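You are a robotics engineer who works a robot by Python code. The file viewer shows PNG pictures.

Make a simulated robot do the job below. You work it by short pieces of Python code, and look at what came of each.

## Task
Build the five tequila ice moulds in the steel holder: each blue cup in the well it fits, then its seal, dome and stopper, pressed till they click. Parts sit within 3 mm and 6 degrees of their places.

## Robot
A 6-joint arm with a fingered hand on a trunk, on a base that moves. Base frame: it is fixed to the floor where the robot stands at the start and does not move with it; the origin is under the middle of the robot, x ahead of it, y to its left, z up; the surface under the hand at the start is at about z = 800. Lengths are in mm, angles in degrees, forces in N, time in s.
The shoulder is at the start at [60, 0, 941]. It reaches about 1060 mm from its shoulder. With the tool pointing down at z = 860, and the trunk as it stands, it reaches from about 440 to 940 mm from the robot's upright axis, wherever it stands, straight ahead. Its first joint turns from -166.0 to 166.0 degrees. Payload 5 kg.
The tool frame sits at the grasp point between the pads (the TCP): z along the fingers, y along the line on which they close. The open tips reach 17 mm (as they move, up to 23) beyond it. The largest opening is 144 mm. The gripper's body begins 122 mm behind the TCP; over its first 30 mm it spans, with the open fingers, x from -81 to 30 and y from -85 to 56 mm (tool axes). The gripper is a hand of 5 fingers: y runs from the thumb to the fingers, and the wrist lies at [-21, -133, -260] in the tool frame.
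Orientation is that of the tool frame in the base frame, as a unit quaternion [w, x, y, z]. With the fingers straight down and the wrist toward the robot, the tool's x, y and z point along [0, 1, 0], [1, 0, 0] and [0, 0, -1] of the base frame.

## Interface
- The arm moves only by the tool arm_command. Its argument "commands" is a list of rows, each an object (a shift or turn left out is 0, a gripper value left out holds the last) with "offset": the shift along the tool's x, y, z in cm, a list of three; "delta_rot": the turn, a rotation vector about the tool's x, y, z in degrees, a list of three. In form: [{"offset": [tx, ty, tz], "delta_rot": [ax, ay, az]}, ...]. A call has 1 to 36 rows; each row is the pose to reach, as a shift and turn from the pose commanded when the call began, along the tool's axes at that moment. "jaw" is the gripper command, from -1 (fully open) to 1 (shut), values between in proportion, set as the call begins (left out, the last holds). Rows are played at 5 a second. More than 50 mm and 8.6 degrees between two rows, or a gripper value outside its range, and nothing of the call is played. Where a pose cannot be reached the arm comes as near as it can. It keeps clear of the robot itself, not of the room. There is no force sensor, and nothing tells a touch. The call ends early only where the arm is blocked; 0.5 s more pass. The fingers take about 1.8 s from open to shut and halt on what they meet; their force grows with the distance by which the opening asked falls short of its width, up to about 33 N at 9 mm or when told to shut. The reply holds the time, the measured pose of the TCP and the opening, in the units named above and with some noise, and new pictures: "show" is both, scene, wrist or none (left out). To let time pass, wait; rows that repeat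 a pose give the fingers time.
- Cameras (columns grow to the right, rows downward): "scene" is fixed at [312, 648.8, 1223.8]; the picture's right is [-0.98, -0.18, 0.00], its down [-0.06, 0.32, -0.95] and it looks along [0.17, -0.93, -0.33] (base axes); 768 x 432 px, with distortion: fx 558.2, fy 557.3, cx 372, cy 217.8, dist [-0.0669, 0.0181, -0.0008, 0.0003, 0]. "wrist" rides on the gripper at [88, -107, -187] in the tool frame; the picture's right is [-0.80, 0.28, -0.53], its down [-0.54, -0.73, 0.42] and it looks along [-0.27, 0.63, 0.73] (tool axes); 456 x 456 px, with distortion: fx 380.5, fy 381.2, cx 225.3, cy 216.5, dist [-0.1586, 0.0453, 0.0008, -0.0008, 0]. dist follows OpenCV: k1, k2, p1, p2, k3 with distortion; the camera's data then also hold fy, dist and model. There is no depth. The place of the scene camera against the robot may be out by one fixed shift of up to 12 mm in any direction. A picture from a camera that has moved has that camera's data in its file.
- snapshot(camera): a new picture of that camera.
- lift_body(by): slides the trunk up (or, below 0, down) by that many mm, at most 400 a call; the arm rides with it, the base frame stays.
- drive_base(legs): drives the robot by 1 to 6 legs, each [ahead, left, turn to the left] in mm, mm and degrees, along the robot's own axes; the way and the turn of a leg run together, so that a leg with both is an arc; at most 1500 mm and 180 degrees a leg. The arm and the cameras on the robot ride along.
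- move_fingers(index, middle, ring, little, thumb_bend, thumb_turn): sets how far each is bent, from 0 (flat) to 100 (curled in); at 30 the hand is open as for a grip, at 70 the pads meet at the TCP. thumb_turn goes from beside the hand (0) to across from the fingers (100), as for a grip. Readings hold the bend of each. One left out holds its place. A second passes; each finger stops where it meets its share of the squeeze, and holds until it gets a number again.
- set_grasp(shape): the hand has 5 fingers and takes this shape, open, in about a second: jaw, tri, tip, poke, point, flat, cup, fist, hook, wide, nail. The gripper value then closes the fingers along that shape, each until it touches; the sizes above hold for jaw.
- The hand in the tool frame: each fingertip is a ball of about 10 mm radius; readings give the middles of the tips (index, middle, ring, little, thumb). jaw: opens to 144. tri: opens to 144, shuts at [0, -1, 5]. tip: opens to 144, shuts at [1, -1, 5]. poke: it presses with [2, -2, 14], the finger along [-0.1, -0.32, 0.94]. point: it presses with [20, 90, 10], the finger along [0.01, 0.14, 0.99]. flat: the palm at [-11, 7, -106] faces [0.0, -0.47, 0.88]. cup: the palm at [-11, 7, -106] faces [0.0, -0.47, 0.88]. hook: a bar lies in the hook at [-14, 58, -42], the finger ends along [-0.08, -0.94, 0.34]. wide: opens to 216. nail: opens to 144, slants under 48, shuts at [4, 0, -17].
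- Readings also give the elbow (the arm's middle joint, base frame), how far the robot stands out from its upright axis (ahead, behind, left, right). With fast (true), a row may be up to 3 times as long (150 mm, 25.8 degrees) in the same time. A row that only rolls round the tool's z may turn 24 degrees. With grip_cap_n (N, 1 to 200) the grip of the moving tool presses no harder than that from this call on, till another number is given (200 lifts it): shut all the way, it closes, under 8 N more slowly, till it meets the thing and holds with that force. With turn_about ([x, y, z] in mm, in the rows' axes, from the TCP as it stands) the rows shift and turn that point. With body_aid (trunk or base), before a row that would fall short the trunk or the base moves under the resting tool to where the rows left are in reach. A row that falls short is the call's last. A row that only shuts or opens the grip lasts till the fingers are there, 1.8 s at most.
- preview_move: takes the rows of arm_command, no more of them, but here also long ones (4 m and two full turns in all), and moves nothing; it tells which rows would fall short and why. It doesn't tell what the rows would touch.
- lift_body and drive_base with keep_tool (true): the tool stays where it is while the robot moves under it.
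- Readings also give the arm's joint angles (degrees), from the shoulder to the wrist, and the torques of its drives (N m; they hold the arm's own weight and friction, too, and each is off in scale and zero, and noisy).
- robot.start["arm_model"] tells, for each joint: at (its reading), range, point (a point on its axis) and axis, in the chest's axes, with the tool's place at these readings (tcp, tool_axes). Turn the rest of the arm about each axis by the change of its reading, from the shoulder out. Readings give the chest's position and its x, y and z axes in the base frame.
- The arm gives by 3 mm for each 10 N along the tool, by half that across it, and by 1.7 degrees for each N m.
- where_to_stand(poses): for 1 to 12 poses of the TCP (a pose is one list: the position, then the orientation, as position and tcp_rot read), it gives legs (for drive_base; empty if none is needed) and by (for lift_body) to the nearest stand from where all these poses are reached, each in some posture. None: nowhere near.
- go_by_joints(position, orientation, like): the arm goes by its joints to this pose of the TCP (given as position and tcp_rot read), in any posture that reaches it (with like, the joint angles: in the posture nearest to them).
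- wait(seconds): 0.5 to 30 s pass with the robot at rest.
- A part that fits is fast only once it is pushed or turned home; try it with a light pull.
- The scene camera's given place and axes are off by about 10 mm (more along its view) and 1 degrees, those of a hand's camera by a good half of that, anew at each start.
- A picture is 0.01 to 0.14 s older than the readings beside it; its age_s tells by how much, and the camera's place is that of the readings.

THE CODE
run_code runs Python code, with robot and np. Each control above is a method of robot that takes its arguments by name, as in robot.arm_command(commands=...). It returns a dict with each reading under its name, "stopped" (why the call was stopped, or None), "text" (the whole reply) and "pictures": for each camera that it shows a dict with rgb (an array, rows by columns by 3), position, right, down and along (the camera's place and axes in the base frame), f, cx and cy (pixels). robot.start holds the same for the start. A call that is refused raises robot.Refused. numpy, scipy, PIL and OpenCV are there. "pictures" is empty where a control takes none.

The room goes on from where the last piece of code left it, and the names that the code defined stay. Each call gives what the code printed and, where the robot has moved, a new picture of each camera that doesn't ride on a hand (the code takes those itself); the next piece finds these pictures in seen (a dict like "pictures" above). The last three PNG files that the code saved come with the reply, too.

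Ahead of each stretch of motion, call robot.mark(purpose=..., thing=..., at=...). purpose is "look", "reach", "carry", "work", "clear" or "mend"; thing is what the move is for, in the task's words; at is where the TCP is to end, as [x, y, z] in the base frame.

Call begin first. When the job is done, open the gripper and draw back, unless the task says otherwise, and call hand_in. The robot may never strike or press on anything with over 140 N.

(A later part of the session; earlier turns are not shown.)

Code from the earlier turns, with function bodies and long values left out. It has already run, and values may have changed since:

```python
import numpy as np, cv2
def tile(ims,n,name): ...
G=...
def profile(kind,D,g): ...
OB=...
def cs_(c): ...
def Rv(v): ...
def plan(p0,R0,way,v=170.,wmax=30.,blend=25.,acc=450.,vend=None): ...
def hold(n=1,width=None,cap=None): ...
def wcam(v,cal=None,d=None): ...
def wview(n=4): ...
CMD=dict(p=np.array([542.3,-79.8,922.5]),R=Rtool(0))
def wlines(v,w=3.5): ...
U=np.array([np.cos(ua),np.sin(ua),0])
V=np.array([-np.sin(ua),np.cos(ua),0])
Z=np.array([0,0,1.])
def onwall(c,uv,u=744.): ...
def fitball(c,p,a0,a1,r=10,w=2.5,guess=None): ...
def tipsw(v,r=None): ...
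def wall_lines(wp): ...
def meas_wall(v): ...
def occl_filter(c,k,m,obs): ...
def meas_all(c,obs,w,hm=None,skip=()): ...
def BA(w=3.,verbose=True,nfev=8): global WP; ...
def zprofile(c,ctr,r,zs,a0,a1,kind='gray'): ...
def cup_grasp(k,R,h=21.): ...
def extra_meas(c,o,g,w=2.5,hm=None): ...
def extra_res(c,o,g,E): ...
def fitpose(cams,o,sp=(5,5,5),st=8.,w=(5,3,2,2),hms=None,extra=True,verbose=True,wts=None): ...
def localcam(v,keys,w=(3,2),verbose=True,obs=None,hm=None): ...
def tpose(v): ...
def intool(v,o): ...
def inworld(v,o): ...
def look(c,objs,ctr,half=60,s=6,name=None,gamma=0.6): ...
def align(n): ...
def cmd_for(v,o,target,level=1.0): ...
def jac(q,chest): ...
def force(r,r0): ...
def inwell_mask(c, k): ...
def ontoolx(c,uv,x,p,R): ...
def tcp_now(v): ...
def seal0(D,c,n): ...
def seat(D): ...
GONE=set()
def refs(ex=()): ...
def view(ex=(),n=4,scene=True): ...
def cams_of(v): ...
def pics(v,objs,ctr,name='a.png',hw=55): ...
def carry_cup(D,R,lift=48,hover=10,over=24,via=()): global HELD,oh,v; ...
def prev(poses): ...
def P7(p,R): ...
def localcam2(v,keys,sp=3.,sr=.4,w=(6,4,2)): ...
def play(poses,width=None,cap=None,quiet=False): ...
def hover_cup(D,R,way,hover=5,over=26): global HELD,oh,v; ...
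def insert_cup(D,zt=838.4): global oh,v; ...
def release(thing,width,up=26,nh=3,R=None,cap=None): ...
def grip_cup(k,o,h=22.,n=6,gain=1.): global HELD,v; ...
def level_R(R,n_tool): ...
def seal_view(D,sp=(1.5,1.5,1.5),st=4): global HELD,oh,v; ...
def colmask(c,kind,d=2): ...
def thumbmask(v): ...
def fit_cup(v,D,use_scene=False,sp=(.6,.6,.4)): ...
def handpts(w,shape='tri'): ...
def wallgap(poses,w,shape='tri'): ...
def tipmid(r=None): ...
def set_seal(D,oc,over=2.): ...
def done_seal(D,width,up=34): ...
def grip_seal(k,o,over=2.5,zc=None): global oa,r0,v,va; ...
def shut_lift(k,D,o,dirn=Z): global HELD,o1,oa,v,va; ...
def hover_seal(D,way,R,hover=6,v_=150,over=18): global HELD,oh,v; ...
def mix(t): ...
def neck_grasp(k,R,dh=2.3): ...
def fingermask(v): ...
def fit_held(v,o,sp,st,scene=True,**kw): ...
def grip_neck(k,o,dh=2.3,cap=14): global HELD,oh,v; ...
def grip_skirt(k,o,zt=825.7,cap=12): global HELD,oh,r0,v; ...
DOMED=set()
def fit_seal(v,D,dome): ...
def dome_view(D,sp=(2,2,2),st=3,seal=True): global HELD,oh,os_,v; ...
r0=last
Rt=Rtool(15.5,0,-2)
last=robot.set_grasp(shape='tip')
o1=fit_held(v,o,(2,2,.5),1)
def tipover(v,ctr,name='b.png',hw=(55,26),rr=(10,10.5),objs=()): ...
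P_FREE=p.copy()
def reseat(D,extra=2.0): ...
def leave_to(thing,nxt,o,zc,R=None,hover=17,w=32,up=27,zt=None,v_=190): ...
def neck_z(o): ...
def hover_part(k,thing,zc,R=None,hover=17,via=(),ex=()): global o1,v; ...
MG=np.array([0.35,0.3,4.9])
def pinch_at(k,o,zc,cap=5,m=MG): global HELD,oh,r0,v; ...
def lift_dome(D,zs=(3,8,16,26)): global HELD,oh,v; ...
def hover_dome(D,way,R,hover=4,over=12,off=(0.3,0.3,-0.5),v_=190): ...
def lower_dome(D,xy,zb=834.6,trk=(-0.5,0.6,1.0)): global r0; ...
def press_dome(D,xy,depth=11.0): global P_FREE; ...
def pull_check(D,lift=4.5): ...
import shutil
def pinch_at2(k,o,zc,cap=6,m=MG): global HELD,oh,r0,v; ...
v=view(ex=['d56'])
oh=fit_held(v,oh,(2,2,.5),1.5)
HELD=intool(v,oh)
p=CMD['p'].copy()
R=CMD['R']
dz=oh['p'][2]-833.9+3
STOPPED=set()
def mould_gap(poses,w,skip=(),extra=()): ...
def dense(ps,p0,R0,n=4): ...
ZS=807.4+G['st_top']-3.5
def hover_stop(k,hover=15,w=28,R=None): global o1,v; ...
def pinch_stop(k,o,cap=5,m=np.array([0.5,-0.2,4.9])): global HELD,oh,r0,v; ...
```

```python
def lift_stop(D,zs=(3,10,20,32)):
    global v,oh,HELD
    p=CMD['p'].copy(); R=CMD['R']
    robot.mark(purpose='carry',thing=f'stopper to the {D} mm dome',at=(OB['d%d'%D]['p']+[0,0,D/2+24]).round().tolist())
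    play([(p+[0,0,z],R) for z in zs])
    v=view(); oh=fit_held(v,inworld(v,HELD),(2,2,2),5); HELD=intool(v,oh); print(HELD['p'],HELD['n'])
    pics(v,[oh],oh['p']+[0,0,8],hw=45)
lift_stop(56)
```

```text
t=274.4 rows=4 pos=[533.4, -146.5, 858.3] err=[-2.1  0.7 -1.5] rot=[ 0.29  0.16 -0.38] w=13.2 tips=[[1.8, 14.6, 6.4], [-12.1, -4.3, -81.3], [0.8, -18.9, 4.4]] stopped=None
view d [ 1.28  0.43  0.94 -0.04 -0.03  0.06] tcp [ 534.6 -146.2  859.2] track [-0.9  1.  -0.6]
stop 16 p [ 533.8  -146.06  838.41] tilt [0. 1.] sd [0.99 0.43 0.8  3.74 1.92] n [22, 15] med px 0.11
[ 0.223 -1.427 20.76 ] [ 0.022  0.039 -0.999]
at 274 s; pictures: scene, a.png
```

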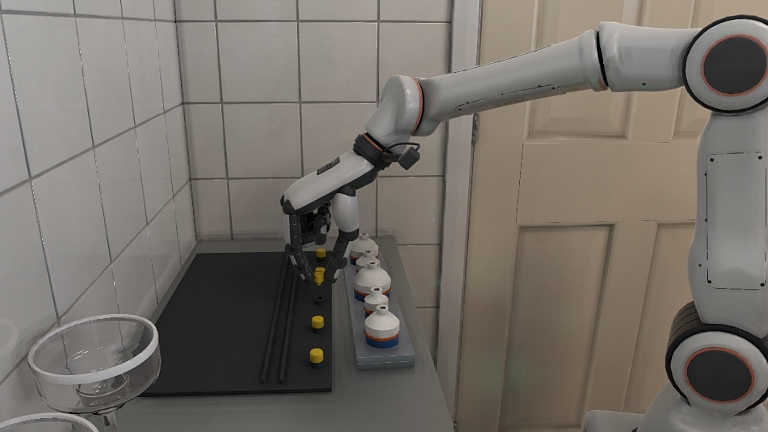

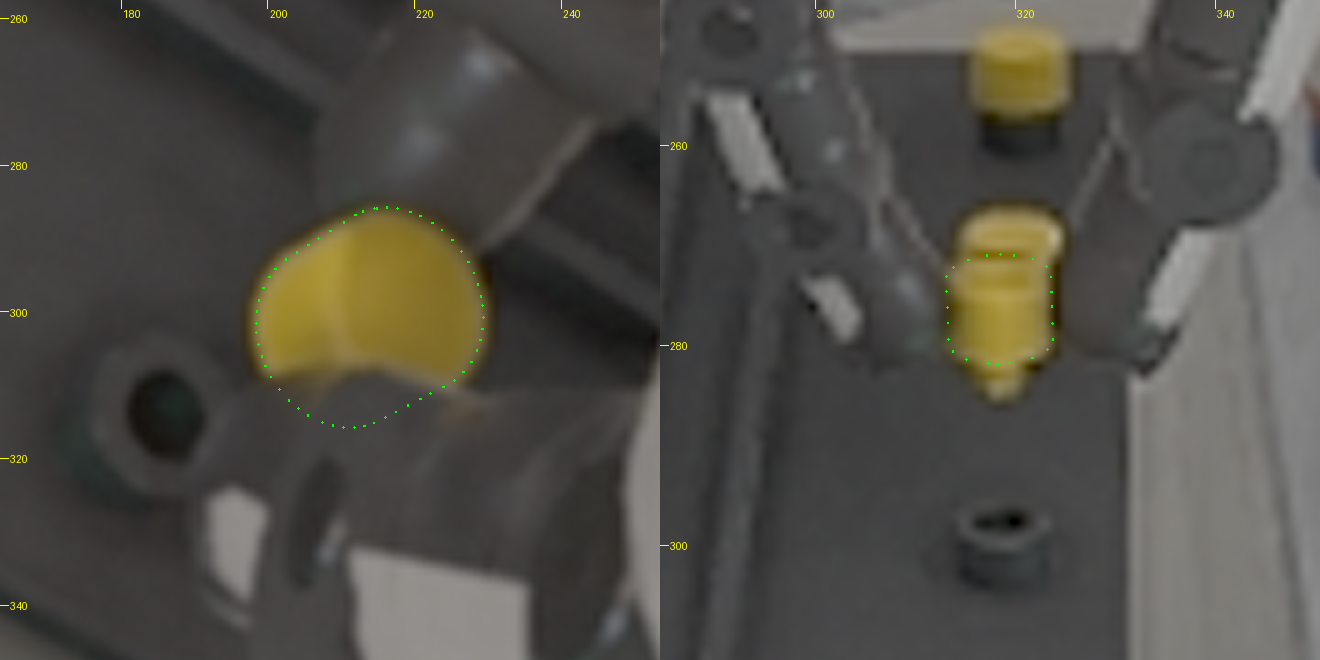

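```python
def stop_view(D,sp=(2,2,2),st=2.5,hw=45):
    global v,oh,HELD,od,NECK
    v=view(); oh=fit_held(v,inworld(v,HELD),sp,st); HELD=intool(v,oh)
    d0=OB['d%d'%D]
    od=fit_held(v,dict(d0,p=np.r_[d0['p'][:2],834.1],n=Z.copy()),(1,1,.5),.3)
    NECK=od['p']+od['n']*(D/2+G['dome_h'])
    print('in tool',HELD['p'],HELD['n'],'| stem tip to neck top',(NECK-oh['p']).round(2),'| head over seat',round(oh['p'][2]+G['st_bot']-NECK[2],2))
    pics(v,[oh,od],NECK+[0,0,2],hw=hw)
def hover_hole(D,hover=3.0,off=(1.0,-0.6,-1.3)):
    p=CMD['p'].copy(); R=CMD['R']; d0=OB['d%d'%D]
    neck=np.r_[d0['p'][:2],834+D/2+G['dome_h']]
    tgt=neck+[0,0,hover]-R@HELD['p']+off
    robot.mark(purpose='carry',thing=f'stopper to the {D} mm dome',at=(tgt-[0,0,11]).round().tolist())
    way=[(np.r_[p[:2],tgt[2]+9]-6*U,R),(tgt+[0,0,13],R),(tgt,R)]
    ps=plan(p,R,way,v=170,blend=20); g=mould_gap(dense(ps,p,R),15,extra=[(0,0,17,4)]); print('gap',g); assert g[0]>1
    play(ps); stop_view(D)
hover_hole(56)
```

```text
gap (1.5, 23, 56, 12)
t=276.0 rows=6 pos=[452.6, -166.1, 897.9] err=[-2.2  2.4  2.2] rot=[ 0.15 -0.02 -0.29] w=13.2 tips=[[1.8, 14.6, 6.4], [-12.1, -4.3, -81.3], [0.8, -18.9, 4.4]] stopped=None
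view d [ 0.4  -0.49  0.55  0.03 -0.03 -0.04] tcp [ 453.3 -167.1  898.3] track [-1.5  1.4  2.6]
stop 16 p [ 452.88 -167.63  876.95] tilt [-0.4  2.4] sd [0.68 0.4  0.59 2.29 1.57] n [20, 22] med px 0.13
dome 56 p [ 453.2 -167.8  834.3] tilt [-0.  0.] sd [0.16 0.1  0.29 0.27 0.29] n [85, 52] med px 0.15
in tool [-0.501 -1.337 21.312] [ 0.047  0.043 -0.998] | stem tip to neck top [ 0.32 -0.16 -3.4 ] | head over seat 11.81
at 276 s; pictures: scene, a.png
```

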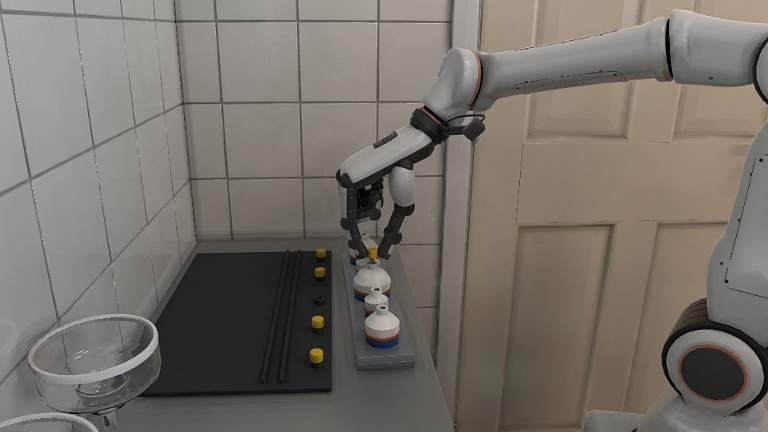

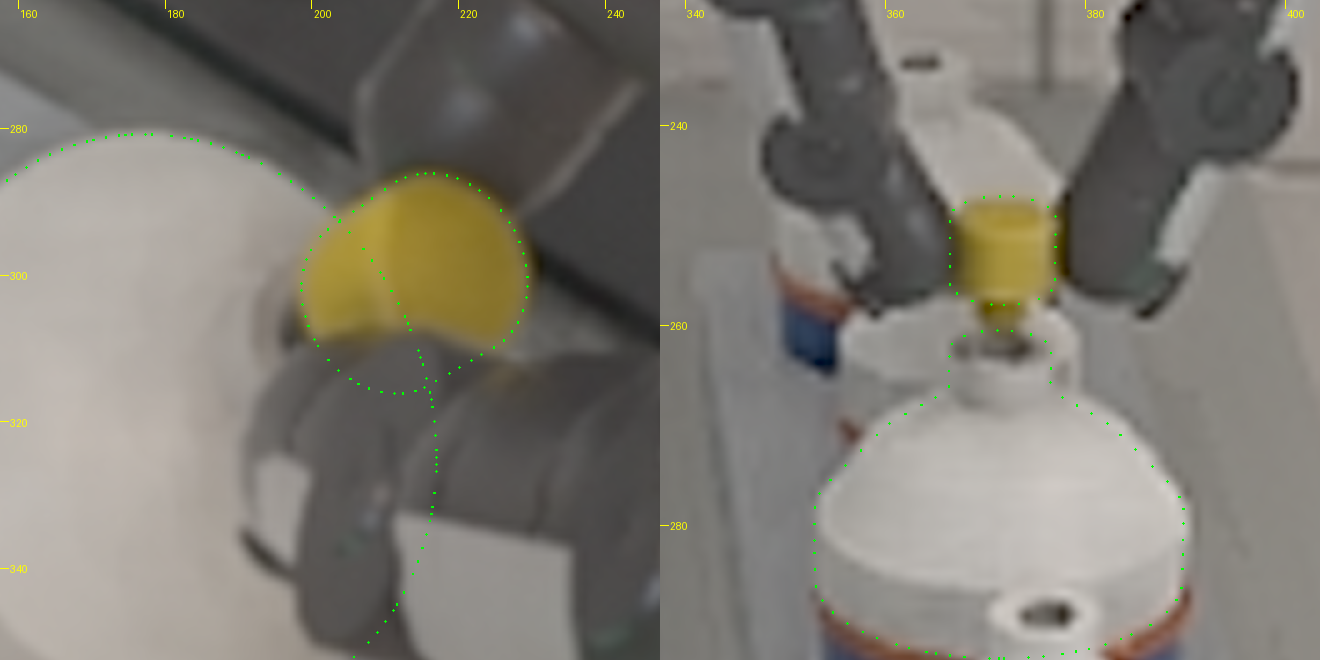

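```python
def lower_stop(D,left=1.0,trk=(-1.5,0.7,2.0)):
    global r0
    r0=last; R=CMD['R']; aim=oh['p']+oh['n']*5
    d=np.r_[(NECK-aim)[:2],NECK[2]+left-(oh['p'][2]+G['st_bot'])]+((tcp_now(v)-CMD['p'])-trk)*[.5,.5,.7]; print('move',d.round(1))
    p=CMD['p']+[.85*d[0],.85*d[1],0]
    play([(p+[0,0,z*d[2]],R) for z in (.12,.38,.7,1)]); print('force',force(last,r0).round(1))
    stop_view(D)
lower_stop(56)
```

```text
move [  0.4  -0.  -10.4]
t=276.9 rows=4 pos=[452.9, -166.1, 886.4] err=[-2.2  2.4  1.1] rot=[ 0.21  0.07 -0.29] w=13.6 tips=[[0.5, 14.9, 6.1], [-12.1, -4.3, -81.3], [0.8, -18.9, 4.4]] stopped=None
force [ 0.1 -1.1  3.4]
view d [ 0.38 -0.55  0.52  0.02 -0.02 -0.02] tcp [ 453.5 -167.2  887.3] track [-1.6  1.3  2. ]
stop 16 p [ 453.27 -168.12  866.22] tilt [-0.4  4.5] sd [0.71 0.4  0.61 2.29 1.55] n [20, 24] med px 0.25
dome 56 p [ 452.92 -167.66  834.19] tilt [-0.  0.] sd [0.17 0.09 0.31 0.27 0.29] n [82, 54] med px 0.16
in tool [-0.958 -1.217 21.078] [ 0.082  0.049 -0.995] | stem tip to neck top [-0.35  0.48  7.22] | head over seat 1.2
at 277 s; pictures: scene, a.png
```

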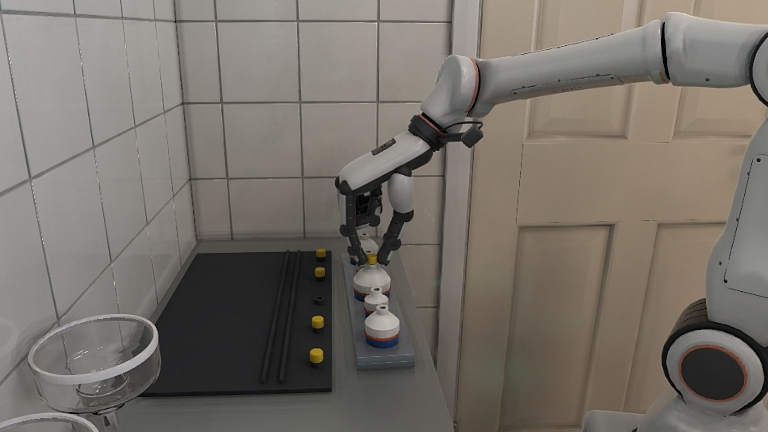

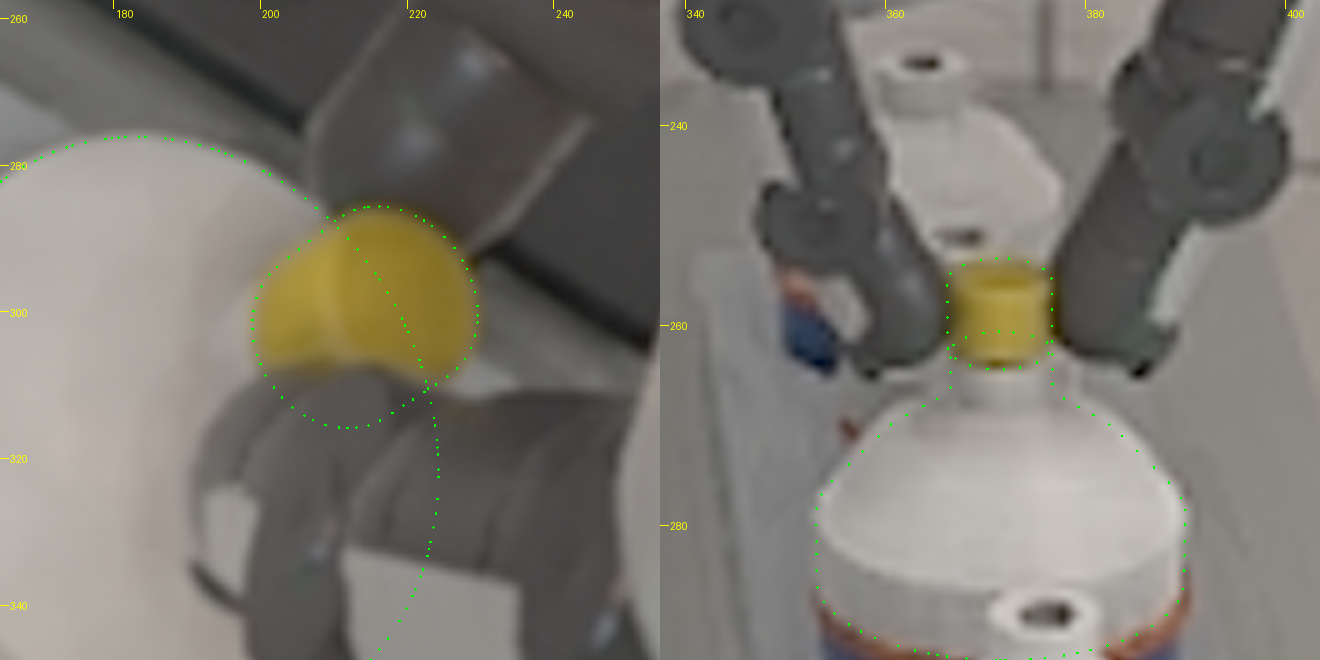

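```python
def press_stop(D,depth=10.0,cap=20):
    global P_FREE
    p=CMD['p'].copy(); R=CMD['R']; over=oh['p'][2]+G['st_bot']-NECK[2]; d=(NECK-(oh['p']+oh['n']*15))[:2]*0.7; dz=over+depth; print('move',d.round(1),round(dz,1))
    robot.mark(purpose='work',thing=f'stopper of the {D} mm mould: press till it clicks',at=(tcp_now(v)-[0,0,3]).round().tolist())
    P_FREE=p-[0,0,over]+[0,0,(tcp_now(v)-p)[2]]
    play([(p+[d[0],d[1],-z*dz],R) for z in (.12,.42,.76,1)],width=0,cap=cap); print('force',force(last,r0).round(1))
    stop_view(D,sp=(2,2,3))
press_stop(56)
```

```text
move [-0.2 -0.5] 11.2
t=277.9 rows=4 pos=[452.8, -168.4, 884.0] err=[-2.1  0.6  9.9] rot=[ 0.17 -0.19 -0.29] w=12.3 tips=[[1.3, 14.0, 6.6], [-11.9, -3.0, -82.3], [1.1, -17.1, 3.7]] stopped=None
force [-2.3 -0.7 20.4]
view d [ 0.4  -0.11  0.62  0.04 -0.03 -0.02] tcp [ 453.  -168.6  884.7] track [-1.9  0.4 10.6]
stop 16 p [ 453.71 -168.86  864.72] tilt [-0.5  4.7] sd [0.7  0.38 0.65 2.27 1.41] n [16, 20] med px 0.11
dome 56 p [ 453.14 -167.74  834.06] tilt [0.1 0. ] sd [0.17 0.1  0.3  0.27 0.29] n [82, 51] med px 0.15
in tool [-0.504 -0.19  19.985] [ 0.085  0.053 -0.995] | stem tip to neck top [-0.53  1.15  8.59] | head over seat -0.18
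at 278 s; pictures: scene, a.png
```

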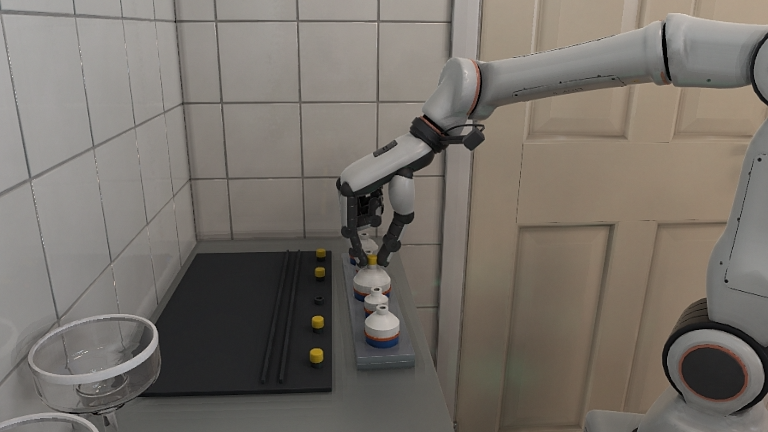

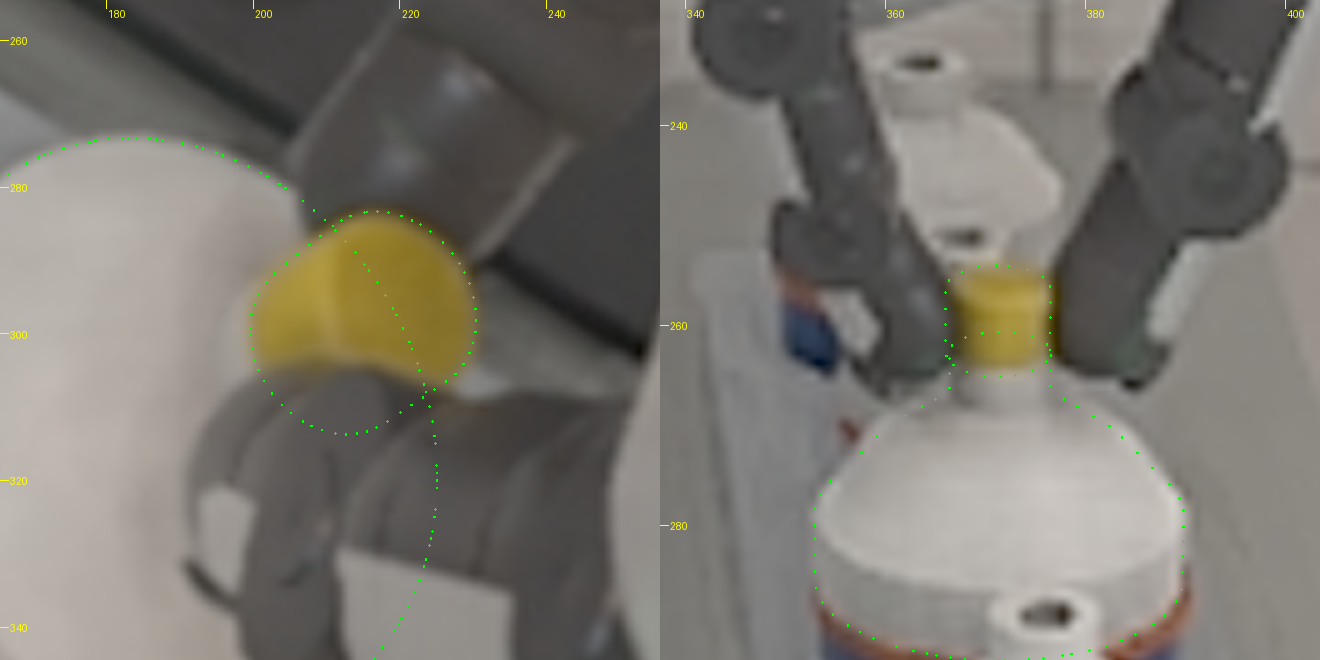

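```python
def pull_stop(D,lift=3.5):
    global v,oh,HELD,od
    p=CMD['p'].copy(); R=CMD['R']; up=P_FREE[2]+lift-p[2]
    robot.mark(purpose='work',thing=f'stopper of the {D} mm mould: light pull to check the click',at=(tcp_now(v)+[0,0,4]).round().tolist())
    play([(p+[0,0,z*up],R) for z in (.4,.72,.9,1)],width=0,cap=6); print('force',force(last,r0).round(1))
    v=view(); oh=fit_held(v,inworld(v,dict(HELD,p=HELD['p']+[0,0,1])),(2,2,2),2); HELD=intool(v,oh)
    od=fit_held(v,dict(od,p=od['p']+[0,0,1.5]),(1.5,1.5,3),1.5); nk=od['p']+od['n']*(D/2+G['dome_h'])
    print('dome lifted',round(od['p'][2]-834.1,1),'head over seat',round(oh['p'][2]+G['st_bot']-nk[2],1))
    tile([look(wcam(v),[],nk-[0,0,18],70,660/140),look(cs_(v['S']),[],nk-[0,0,18],33,10)],2,'a.png')
pull_stop(56)
```

```text
t=279.3 rows=4 pos=[453.1, -167.8, 891.0] err=[-1.8  1.2  1.4] rot=[ 0.22  0.07 -0.38] w=13.2 tips=[[1.8, 15.1, 6.4], [-11.8, -3.1, -84.0], [-0.4, -19.6, 4.3]] stopped=None
force [-0.2 -0.9 -0.9]
view d [-0.27 -0.78  0.05 -0.02  0.01  0.01] tcp [ 452.9 -168.8  891.2] track [-2.   0.2  1.5]
stop 16 p [ 453.13 -169.71  870.07] tilt [-0.7  4.9] sd [0.62 0.36 0.6  1.88 1.35] n [22, 23] med px 0.2
dome 56 p [ 452.82 -168.51  839.4 ] tilt [-0.2  0.6] sd [0.26 0.15 0.45 0.65 1.  ] n [82, 47] med px 0.13
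dome lifted 5.3 head over seat -0.2
at 279 s; pictures: scene, a.png
```

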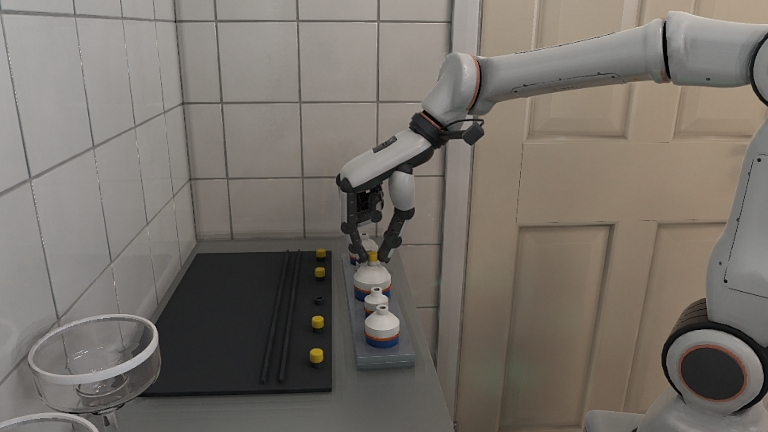

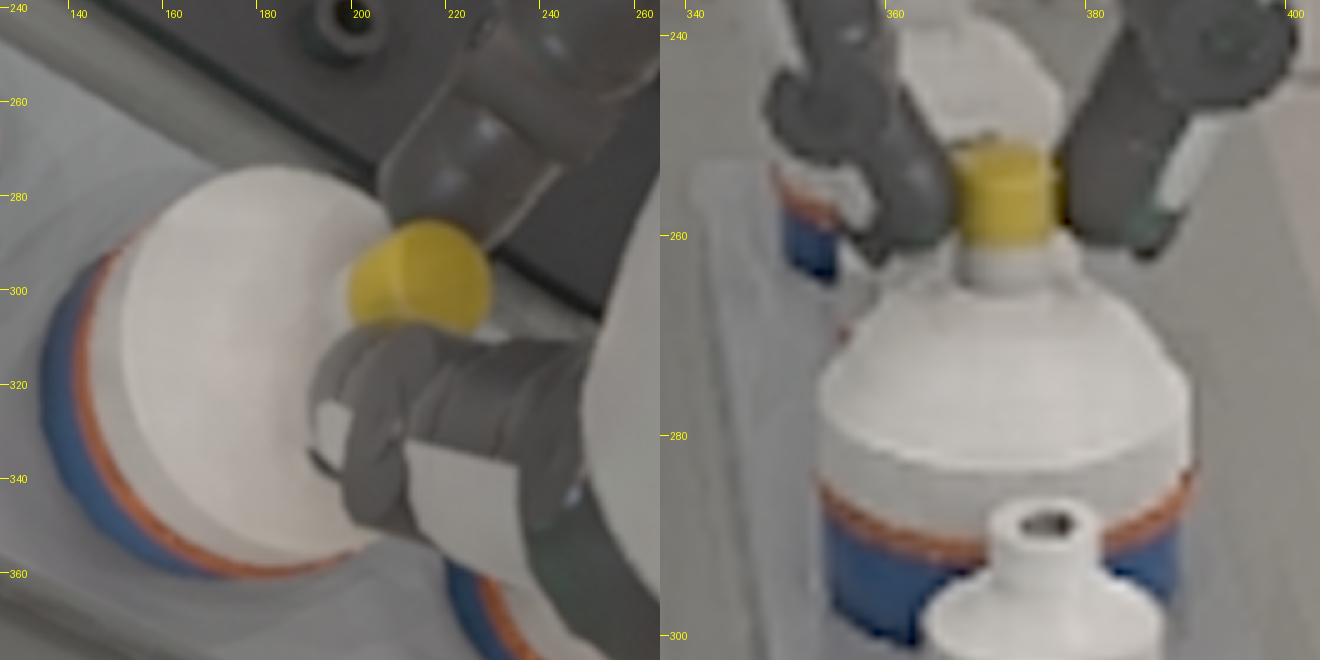

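```python
def reseat_stop(D,extra=3.0):
    global v,od
    p=CMD['p'].copy(); R=CMD['R']; dz=od['p'][2]-834.1+extra; d=(OB['w%d'%D]['p']-od['p'])[:2]*0.6
    robot.mark(purpose='work',thing=f'mould ({D} mm): seat it again after the pull',at=(tcp_now(v)-[0,0,dz-extra]).round().tolist())
    play([(p+[d[0],d[1],-z*dz],R) for z in (.35,.75,1)]); print('force',force(last,r0).round(1))
    v=view(); od=fit_held(v,dict(od,p=np.r_[od['p'][:2],834.5]),(1.5,1.5,2),1.); OB['d%d'%D]=dict(od); STOPPED.add(D)
    assert od['p'][2]<835.2
reseat_stop(56)
release('stopper',28,up=31,nh=2)
hover_stop('p4')
```

```text
t=280.3 rows=3 pos=[455.4, -167.2, 886.0] err=[0.2 0.9 4.7] rot=[ 0.15 -0.02 -0.38] w=13.6 tips=[[1.6, 13.9, 6.0], [-11.8, -3.1, -84.0], [-0.4, -19.6, 4.3]] stopped=None
force [-2.1 -1.2  7.8]
view d [-0.78 -0.54 -0.25 -0.03  0.03  0.05] tcp [ 454.4 -168.1  885.5] track [-0.8  0.   4.2]
dome 56 p [ 453.43 -168.14  834.72] tilt [0.4 0.8] sd [0.24 0.12 0.43 0.58 0.77] n [89, 54] med px 0.15
t=282.5 rows=5 pos=[452.3, -168.2, 914.7] err=[-2.9 -0.1  2.4] rot=[ 0.15 -0.02 -0.38] w=27.0 tips=[[-0.2, 24.0, 6.9], [-12.1, -6.1, -67.2], [0.4, -24.1, 3.8]] stopped=None
gap (7.8, 5, 56, 1) at grasp (14.1, 0, 38, 3)
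t=284.4 rows=7 pos=[558.0, -230.6, 842.8] err=[1.4 0.1 0.2] rot=[ 0.19  0.23 -0.29] w=27.0 tips=[[-0.2, 24.0, 6.9], [-12.1, -6.1, -67.2], [0.4, -24.1, 3.8]] stopped=None
view d [0. 0. 0. 0. 0. 0.] tcp [ 557.7 -231.   842.5] track [ 1.1 -0.2 -0.1]
stop 16 p [ 555.15 -230.15  807.31] tilt [-0.1  0.2] sd [0.33 0.24 0.34 0.96 0.87] n [36, 22] med px 0.1
[ 1.284 -3.401 35.149]
at 284 s; pictures: scene, a.png
```

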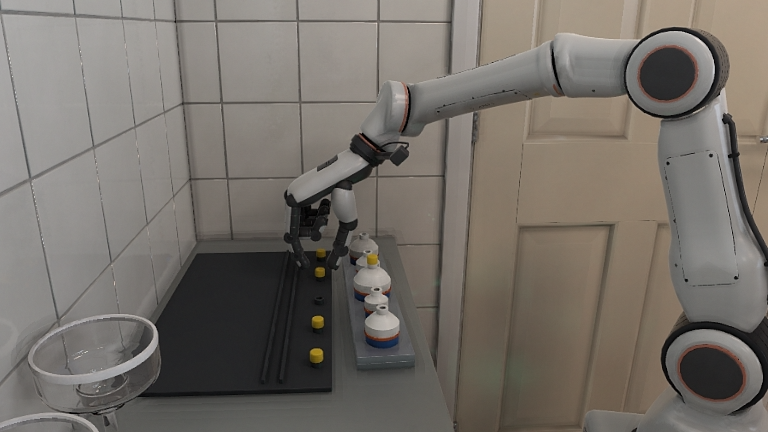

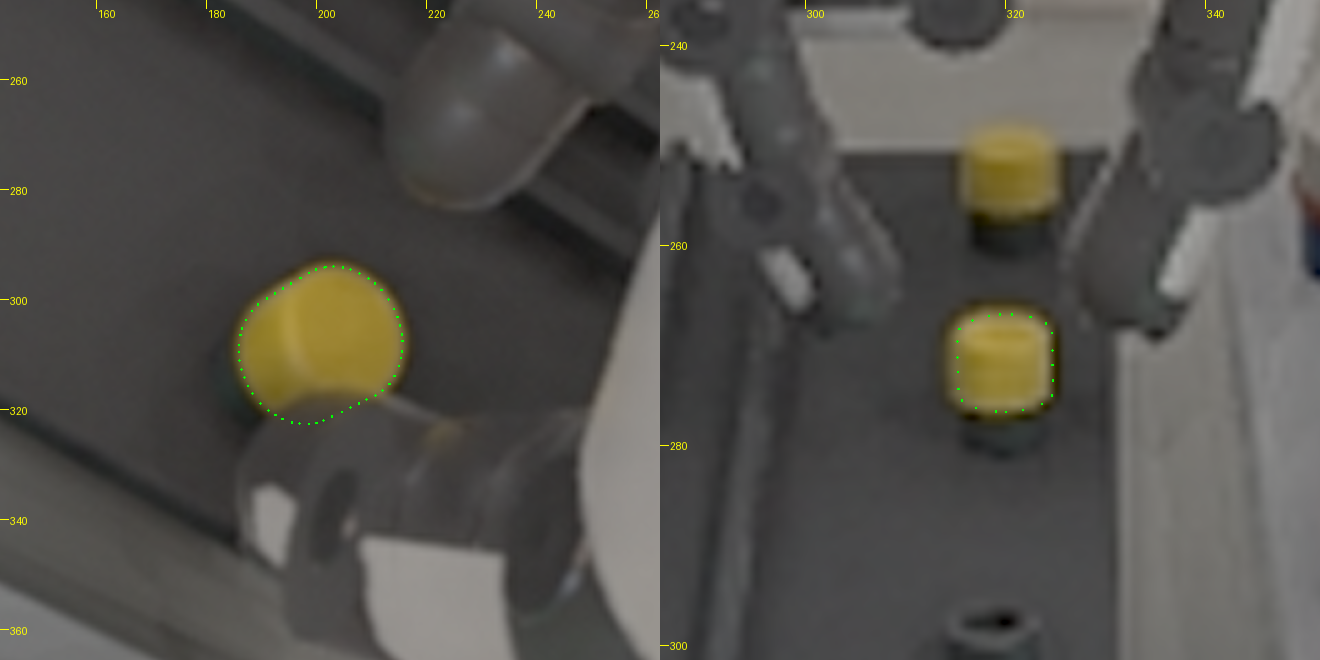

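```python
v=view(scene=False)
pinch_stop('p4',OB['p4'])
shutil.copy('a.png','b.png')
```

```text
view d [ 0.31  0.15  0.24  0.   -0.   -0.  ] tcp [ 558.  -230.8  842.8] track [ 1.4 -0.1  0.2]
move [ -2.3   0.4 -14.5]
t=285.3 rows=4 pos=[552.1, -228.2, 828.3] err=[-2.6  2.3  0.2] rot=[ 0.19  0.23 -0.29] w=27.0 tips=[[-0.2, 24.0, 6.9], [-12.1, -6.1, -67.2], [0.4, -24.1, 3.8]] stopped=None
[-0.3  1.   1. ]
view d [ 0.99 -0.35  0.75 -0.   -0.    0.  ] tcp [ 553.3 -228.9  829. ] track [-1.5  1.5  0.9]
left [ 2.4 -1.5 -0.7]
t=286.0 rows=1 pos=[554.9, -230.2, 829.0] err=[-1.5  1.3  1.4] rot=[ 0.31 -0.   -0.29] w=12.6 tips=[[0.4, 16.9, 7.2], [-12.1, -5.7, -66.7], [0.2, -20.6, 4.4]] stopped=None
t=286.7 rows=1 pos=[553.2, -230.4, 827.5] err=[-3.2  1.1 -0.1] rot=[ 0.31 -0.   -0.29] w=13.7 tips=[[1.0, 15.0, 5.4], [-12.3, -5.4, -72.4], [-0.2, -19.3, 4.1]] stopped=None
[1.  0.9 0.9]
view d [0. 0. 0. 0. 0. 0.] tcp [ 553.3 -230.3  827.7] track [-3.1  1.2  0.1]
stop 16 p [ 553.38 -230.15  807.36] tilt [-0.5  0.2] sd [0.44 0.29 0.34 1.42 1.15] n [23, 22] med px 0.11
[ 0.04  -0.583 20.335] [ 0.01   0.029 -1.   ]
at 287 s; pictures: scene, a.png, b.png
```

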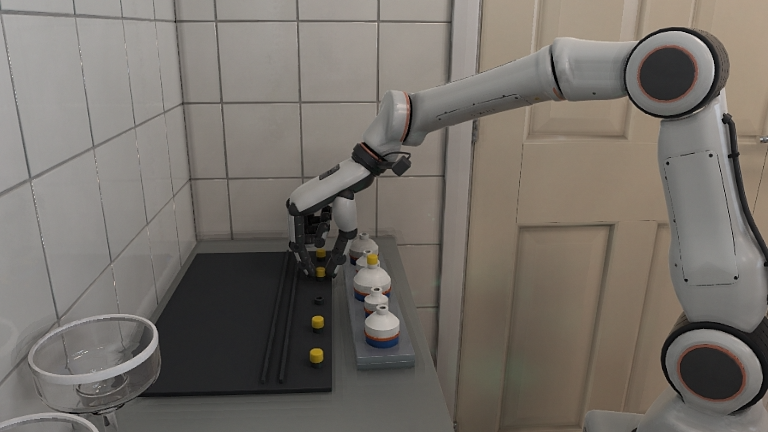

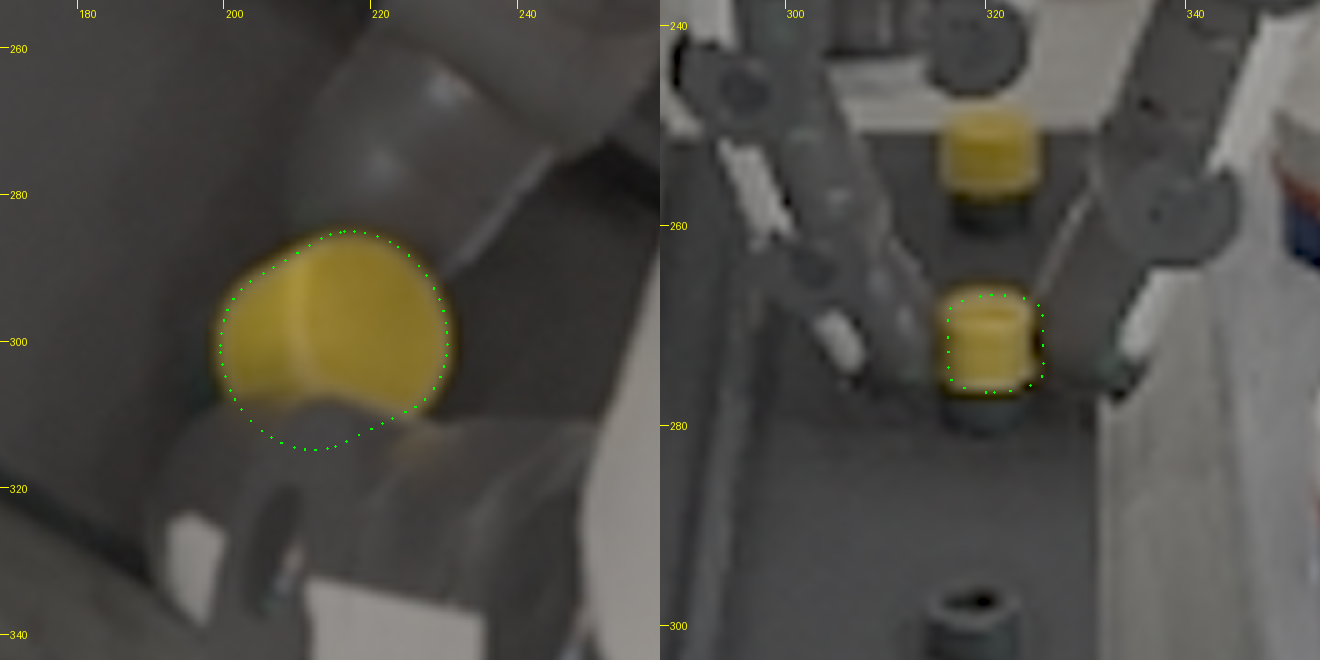

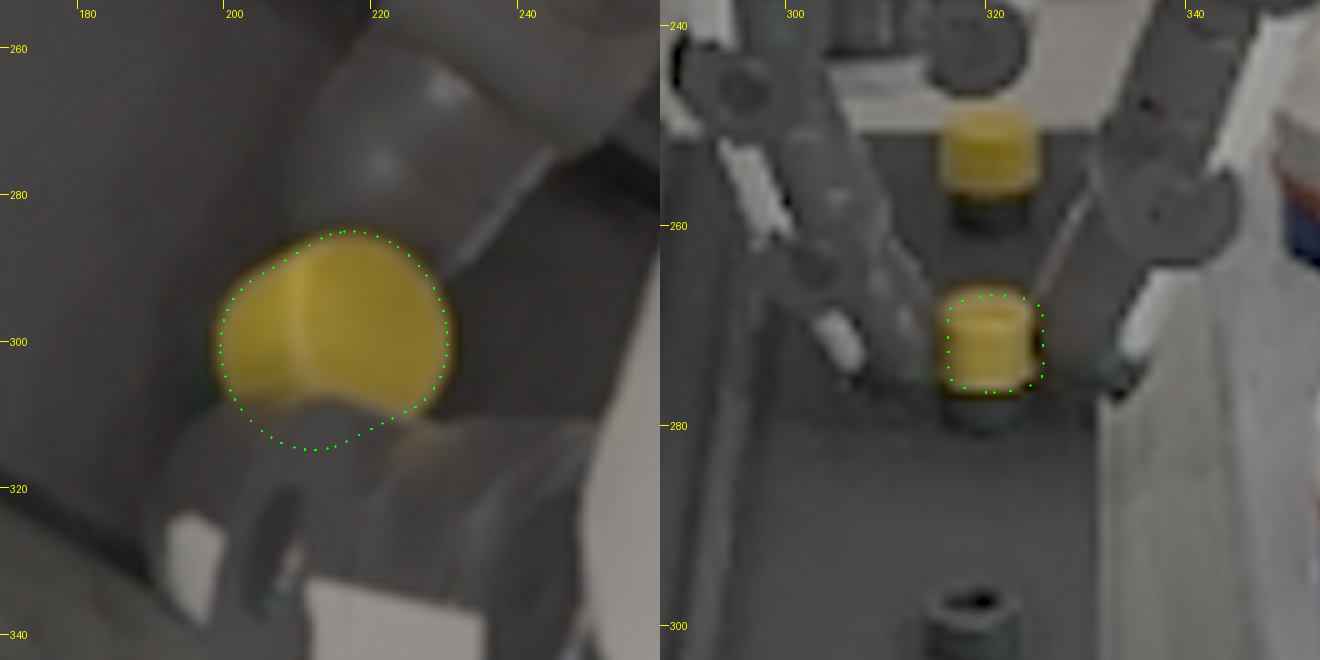

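```python
def carry_stop(D,hover=3.0,off=(1.3,-0.8,-1.5)):
    p=CMD['p'].copy(); R=CMD['R']; d0=OB['d%d'%D]
    neck=np.r_[d0['p'][:2],834+D/2+G['dome_h']]
    tgt=neck+[0,0,hover]-R@HELD['p']+off
    robot.mark(purpose='carry',thing=f'stopper to the {D} mm dome',at=(tgt-[0,0,11]).round().tolist())
    way=[(np.r_[p[:2],tgt[2]+11],R),(tgt+[0,0,14],R),(tgt,R)]
    ps=[(p+[0,0,3],R)]+plan(p+[0,0,3],R,way,v=170,blend=22); g=mould_gap(dense(ps[:-2],p,R),15,extra=[(0,0,17,4)]); print('gap',g); assert g[0]>3
    play(ps); stop_view(D,sp=(2.5,2.5,2.5),st=3)
carry_stop(38)
```

```text
gap (14.4, 22, 38, 1)
t=288.6 rows=8 pos=[471.9, -232.7, 887.9] err=[-2.   2.5  1.8] rot=[ 0.24 -0.09 -0.29] w=13.8 tips=[[0.3, 13.8, 6.0], [-12.2, -4.1, -79.8], [-0.2, -19.3, 4.1]] stopped=None
view d [ 1.36 -0.86  0.51  0.02 -0.05 -0.13] tcp [ 473.6 -234.3  888.3] track [-0.3  0.9  2.2]
stop 16 p [ 472.69 -234.81  868.81] tilt [-1.5  2.8] sd [0.77 0.39 0.63 2.64 1.52] n [21, 22] med px 0.21
dome 38 p [ 472.58 -234.13  833.94] tilt [-0.   0.1] sd [0.23 0.11 0.41 0.28 0.28] n [64, 18] med px 0.15
in tool [-0.327 -1.732 19.444] [ 0.057  0.026 -0.998] | stem tip to neck top [-0.13  0.73 -4.63] | head over seat 13.04
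at 289 s; pictures: scene, a.png
```

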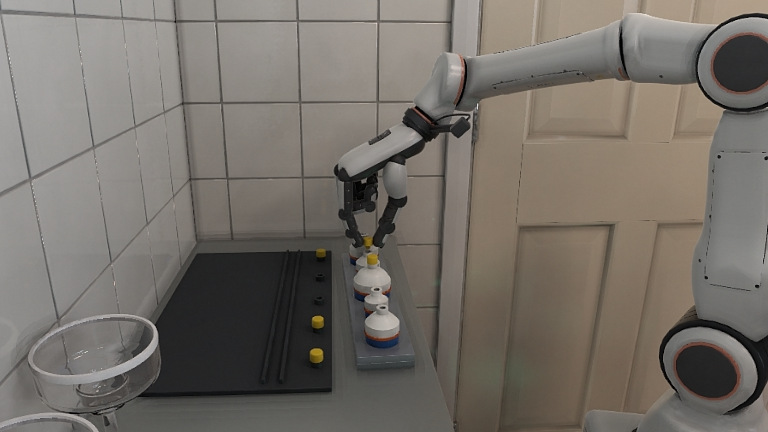

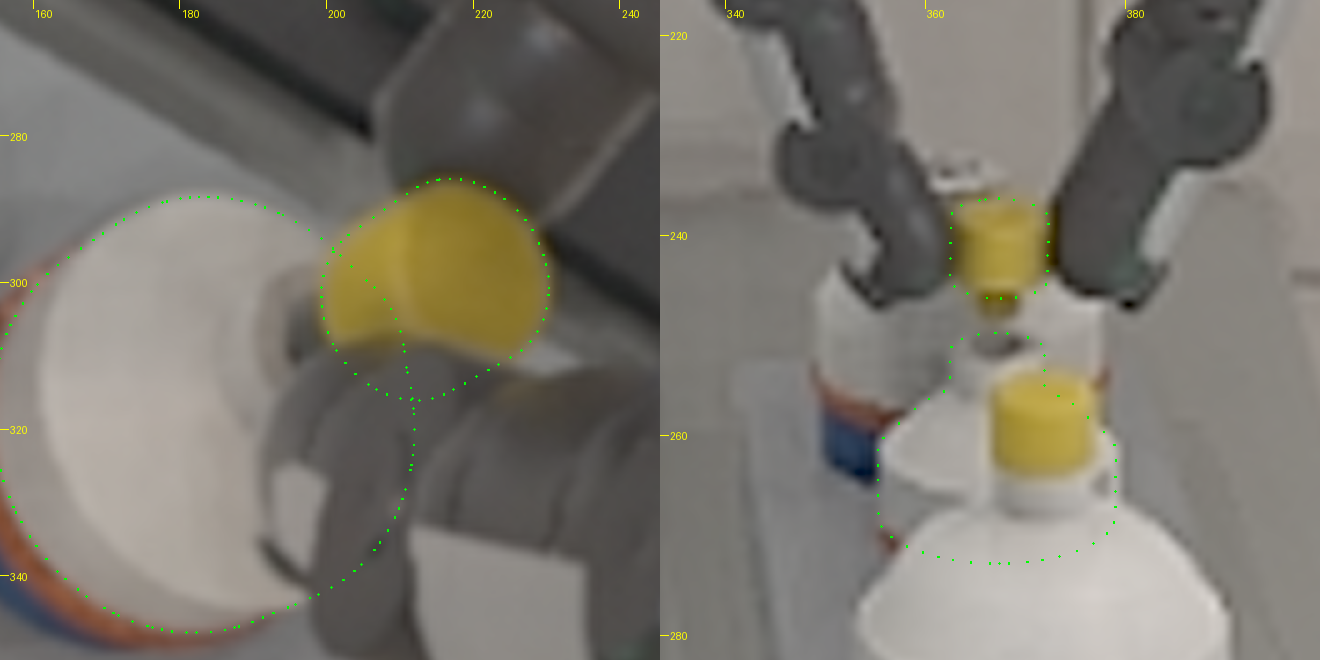

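```python
t=tcp_now(v)-CMD['p']
lower_stop(38,trk=(t[0]-0.6,t[1],1.8))
```

```text
move [  0.3   0.5 -11.7]
t=289.7 rows=4 pos=[472.5, -234.9, 876.9] err=[-1.7 -0.1  2.6] rot=[ 0.38  0.09 -0.29] w=13.9 tips=[[0.3, 13.8, 6.0], [-12.2, -4.1, -79.8], [-0.2, -19.3, 4.1]] stopped=None
force [0.1 1.3 3.2]
view d [ 0.8  -0.4   0.32  0.02 -0.03 -0.08] tcp [ 473.2 -235.5  877. ] track [-1.  -0.7  2.7]
stop 16 p [ 473.22 -236.2   856.84] tilt [-1.8  3.3] sd [0.7  0.38 0.68 2.26 1.42] n [21, 20] med px 0.17
dome 38 p [ 472.55 -234.94  834.1 ] tilt [0. 0.] sd [0.25 0.11 0.41 0.29 0.3 ] n [50, 16] med px 0.14
in tool [-0.8   -0.892 20.149] [ 0.069  0.02  -0.997] | stem tip to neck top [-0.67  1.26  7.51] | head over seat 0.91
at 290 s; pictures: scene, a.png
```

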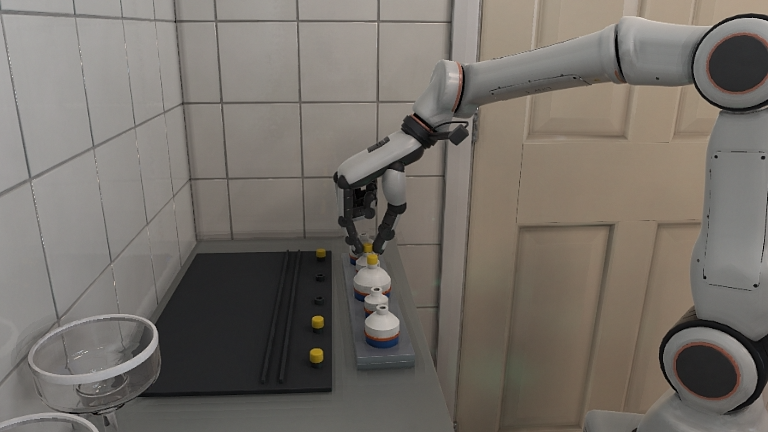

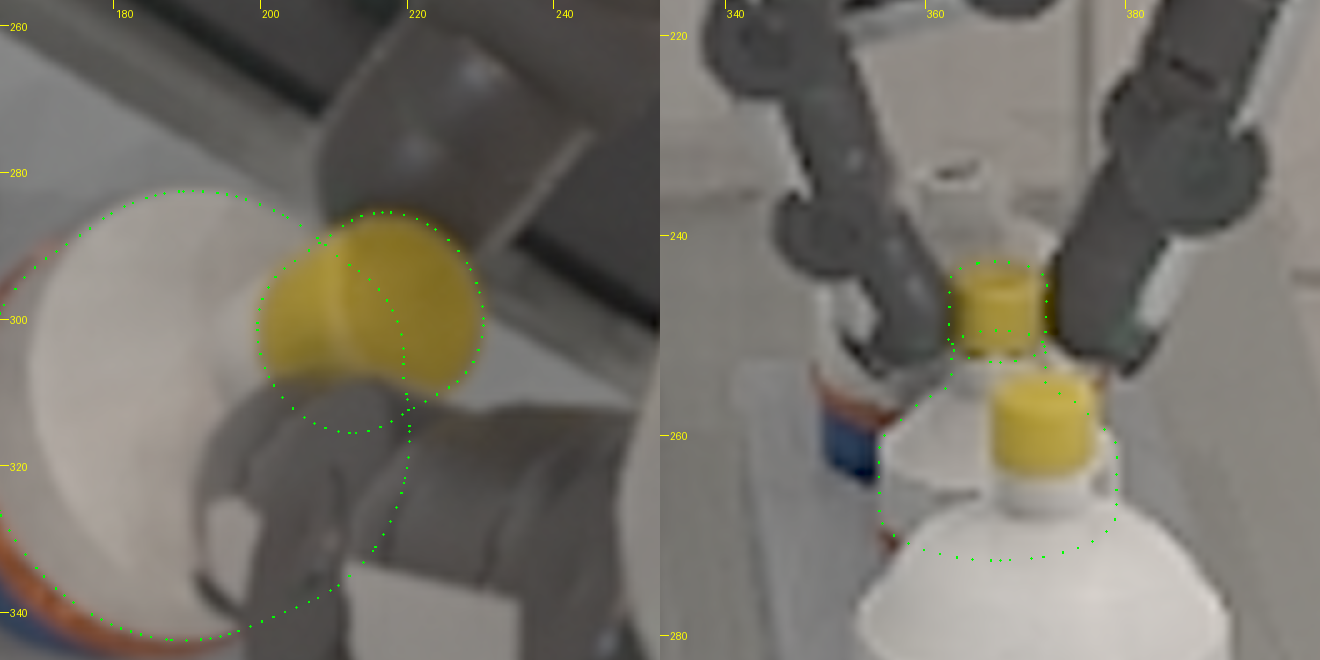

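```python
def press_stop(D,depth=10.0,cap=20):
    global P_FREE
    p=CMD['p'].copy(); R=CMD['R']; over=oh['p'][2]+G['st_bot']-NECK[2]; d=((NECK+OB['w%d'%D]['p'])/2-(oh['p']+oh['n']*15))[:2]*0.7; dz=over+depth; print('move',d.round(1),round(dz,1))
    robot.mark(purpose='work',thing=f'stopper of the {D} mm mould: press till it clicks',at=(tcp_now(v)-[0,0,3]).round().tolist())
    P_FREE=p-[0,0,over]+[0,0,(tcp_now(v)-p)[2]]
    play([(p+[d[0],d[1],-z*dz],R) for z in (.12,.42,.76,1)],width=0,cap=cap); print('force',force(last,r0).round(1))
    stop_view(D,sp=(2,2,3))
press_stop(38); shutil.copy('a.png','b.png')
pull_stop(38,lift=2.8)
```

```text
move [-0.1  0.8] 10.9
t=290.8 rows=4 pos=[473.3, -234.1, 875.2] err=[-0.8 -0.  11.8] rot=[ 0.01 -0.21 -0.39] w=11.8 tips=[[2.0, 14.7, 5.9], [-11.9, -3.3, -83.2], [0.5, -18.0, 3.7]] stopped=None
force [-1.7 -0.  20.8]
view d [ 0.05  0.04  0.04  0.   -0.   -0.  ] tcp [ 473.2 -234.2  875.3] track [-1.  -0.2 11.9]
stop 16 p [ 473.9  -235.5   855.69] tilt [-2.3  4.3] sd [0.74 0.4  0.68 2.27 1.43] n [19, 18] med px 0.12
dome 38 p [ 472.87 -234.56  834.14] tilt [0. 0.] sd [0.24 0.11 0.42 0.3  0.3 ] n [54, 16] med px 0.13
in tool [-1.422 -0.385 19.611] [ 0.083  0.021 -0.996] | stem tip to neck top [-1.02  0.95  8.69] | head over seat -0.28
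t=292.1 rows=4 pos=[471.5, -233.8, 882.2] err=[-2.6  0.3  3.3] rot=[ 0.05  0.05 -0.22] w=11.2 tips=[[2.0, 14.7, 5.9], [-11.9, -3.3, -83.2], [-1.1, -20.1, 3.7]] stopped=None
force [-0.1  0.  -0.2]
view d [ 0.28 -0.7  -0.21 -0.04 -0.   -0.04] tcp [ 471.8 -234.8  881.5] track [-2.3 -0.7  2.6]
stop 16 p [ 472.23 -236.49  859.51] tilt [-2.6  4. ] sd [0.64 0.36 0.63 1.88 1.35] n [23, 22] med px 0.18
dome 38 p [ 472.01 -235.22  837.64] tilt [-1.   0.1] sd [0.44 0.19 0.74 1.16 1.15] n [55, 15] med px 0.08
dome lifted 3.5 head over seat 0.0
at 292 s; pictures: scene, b.png, a.png
```

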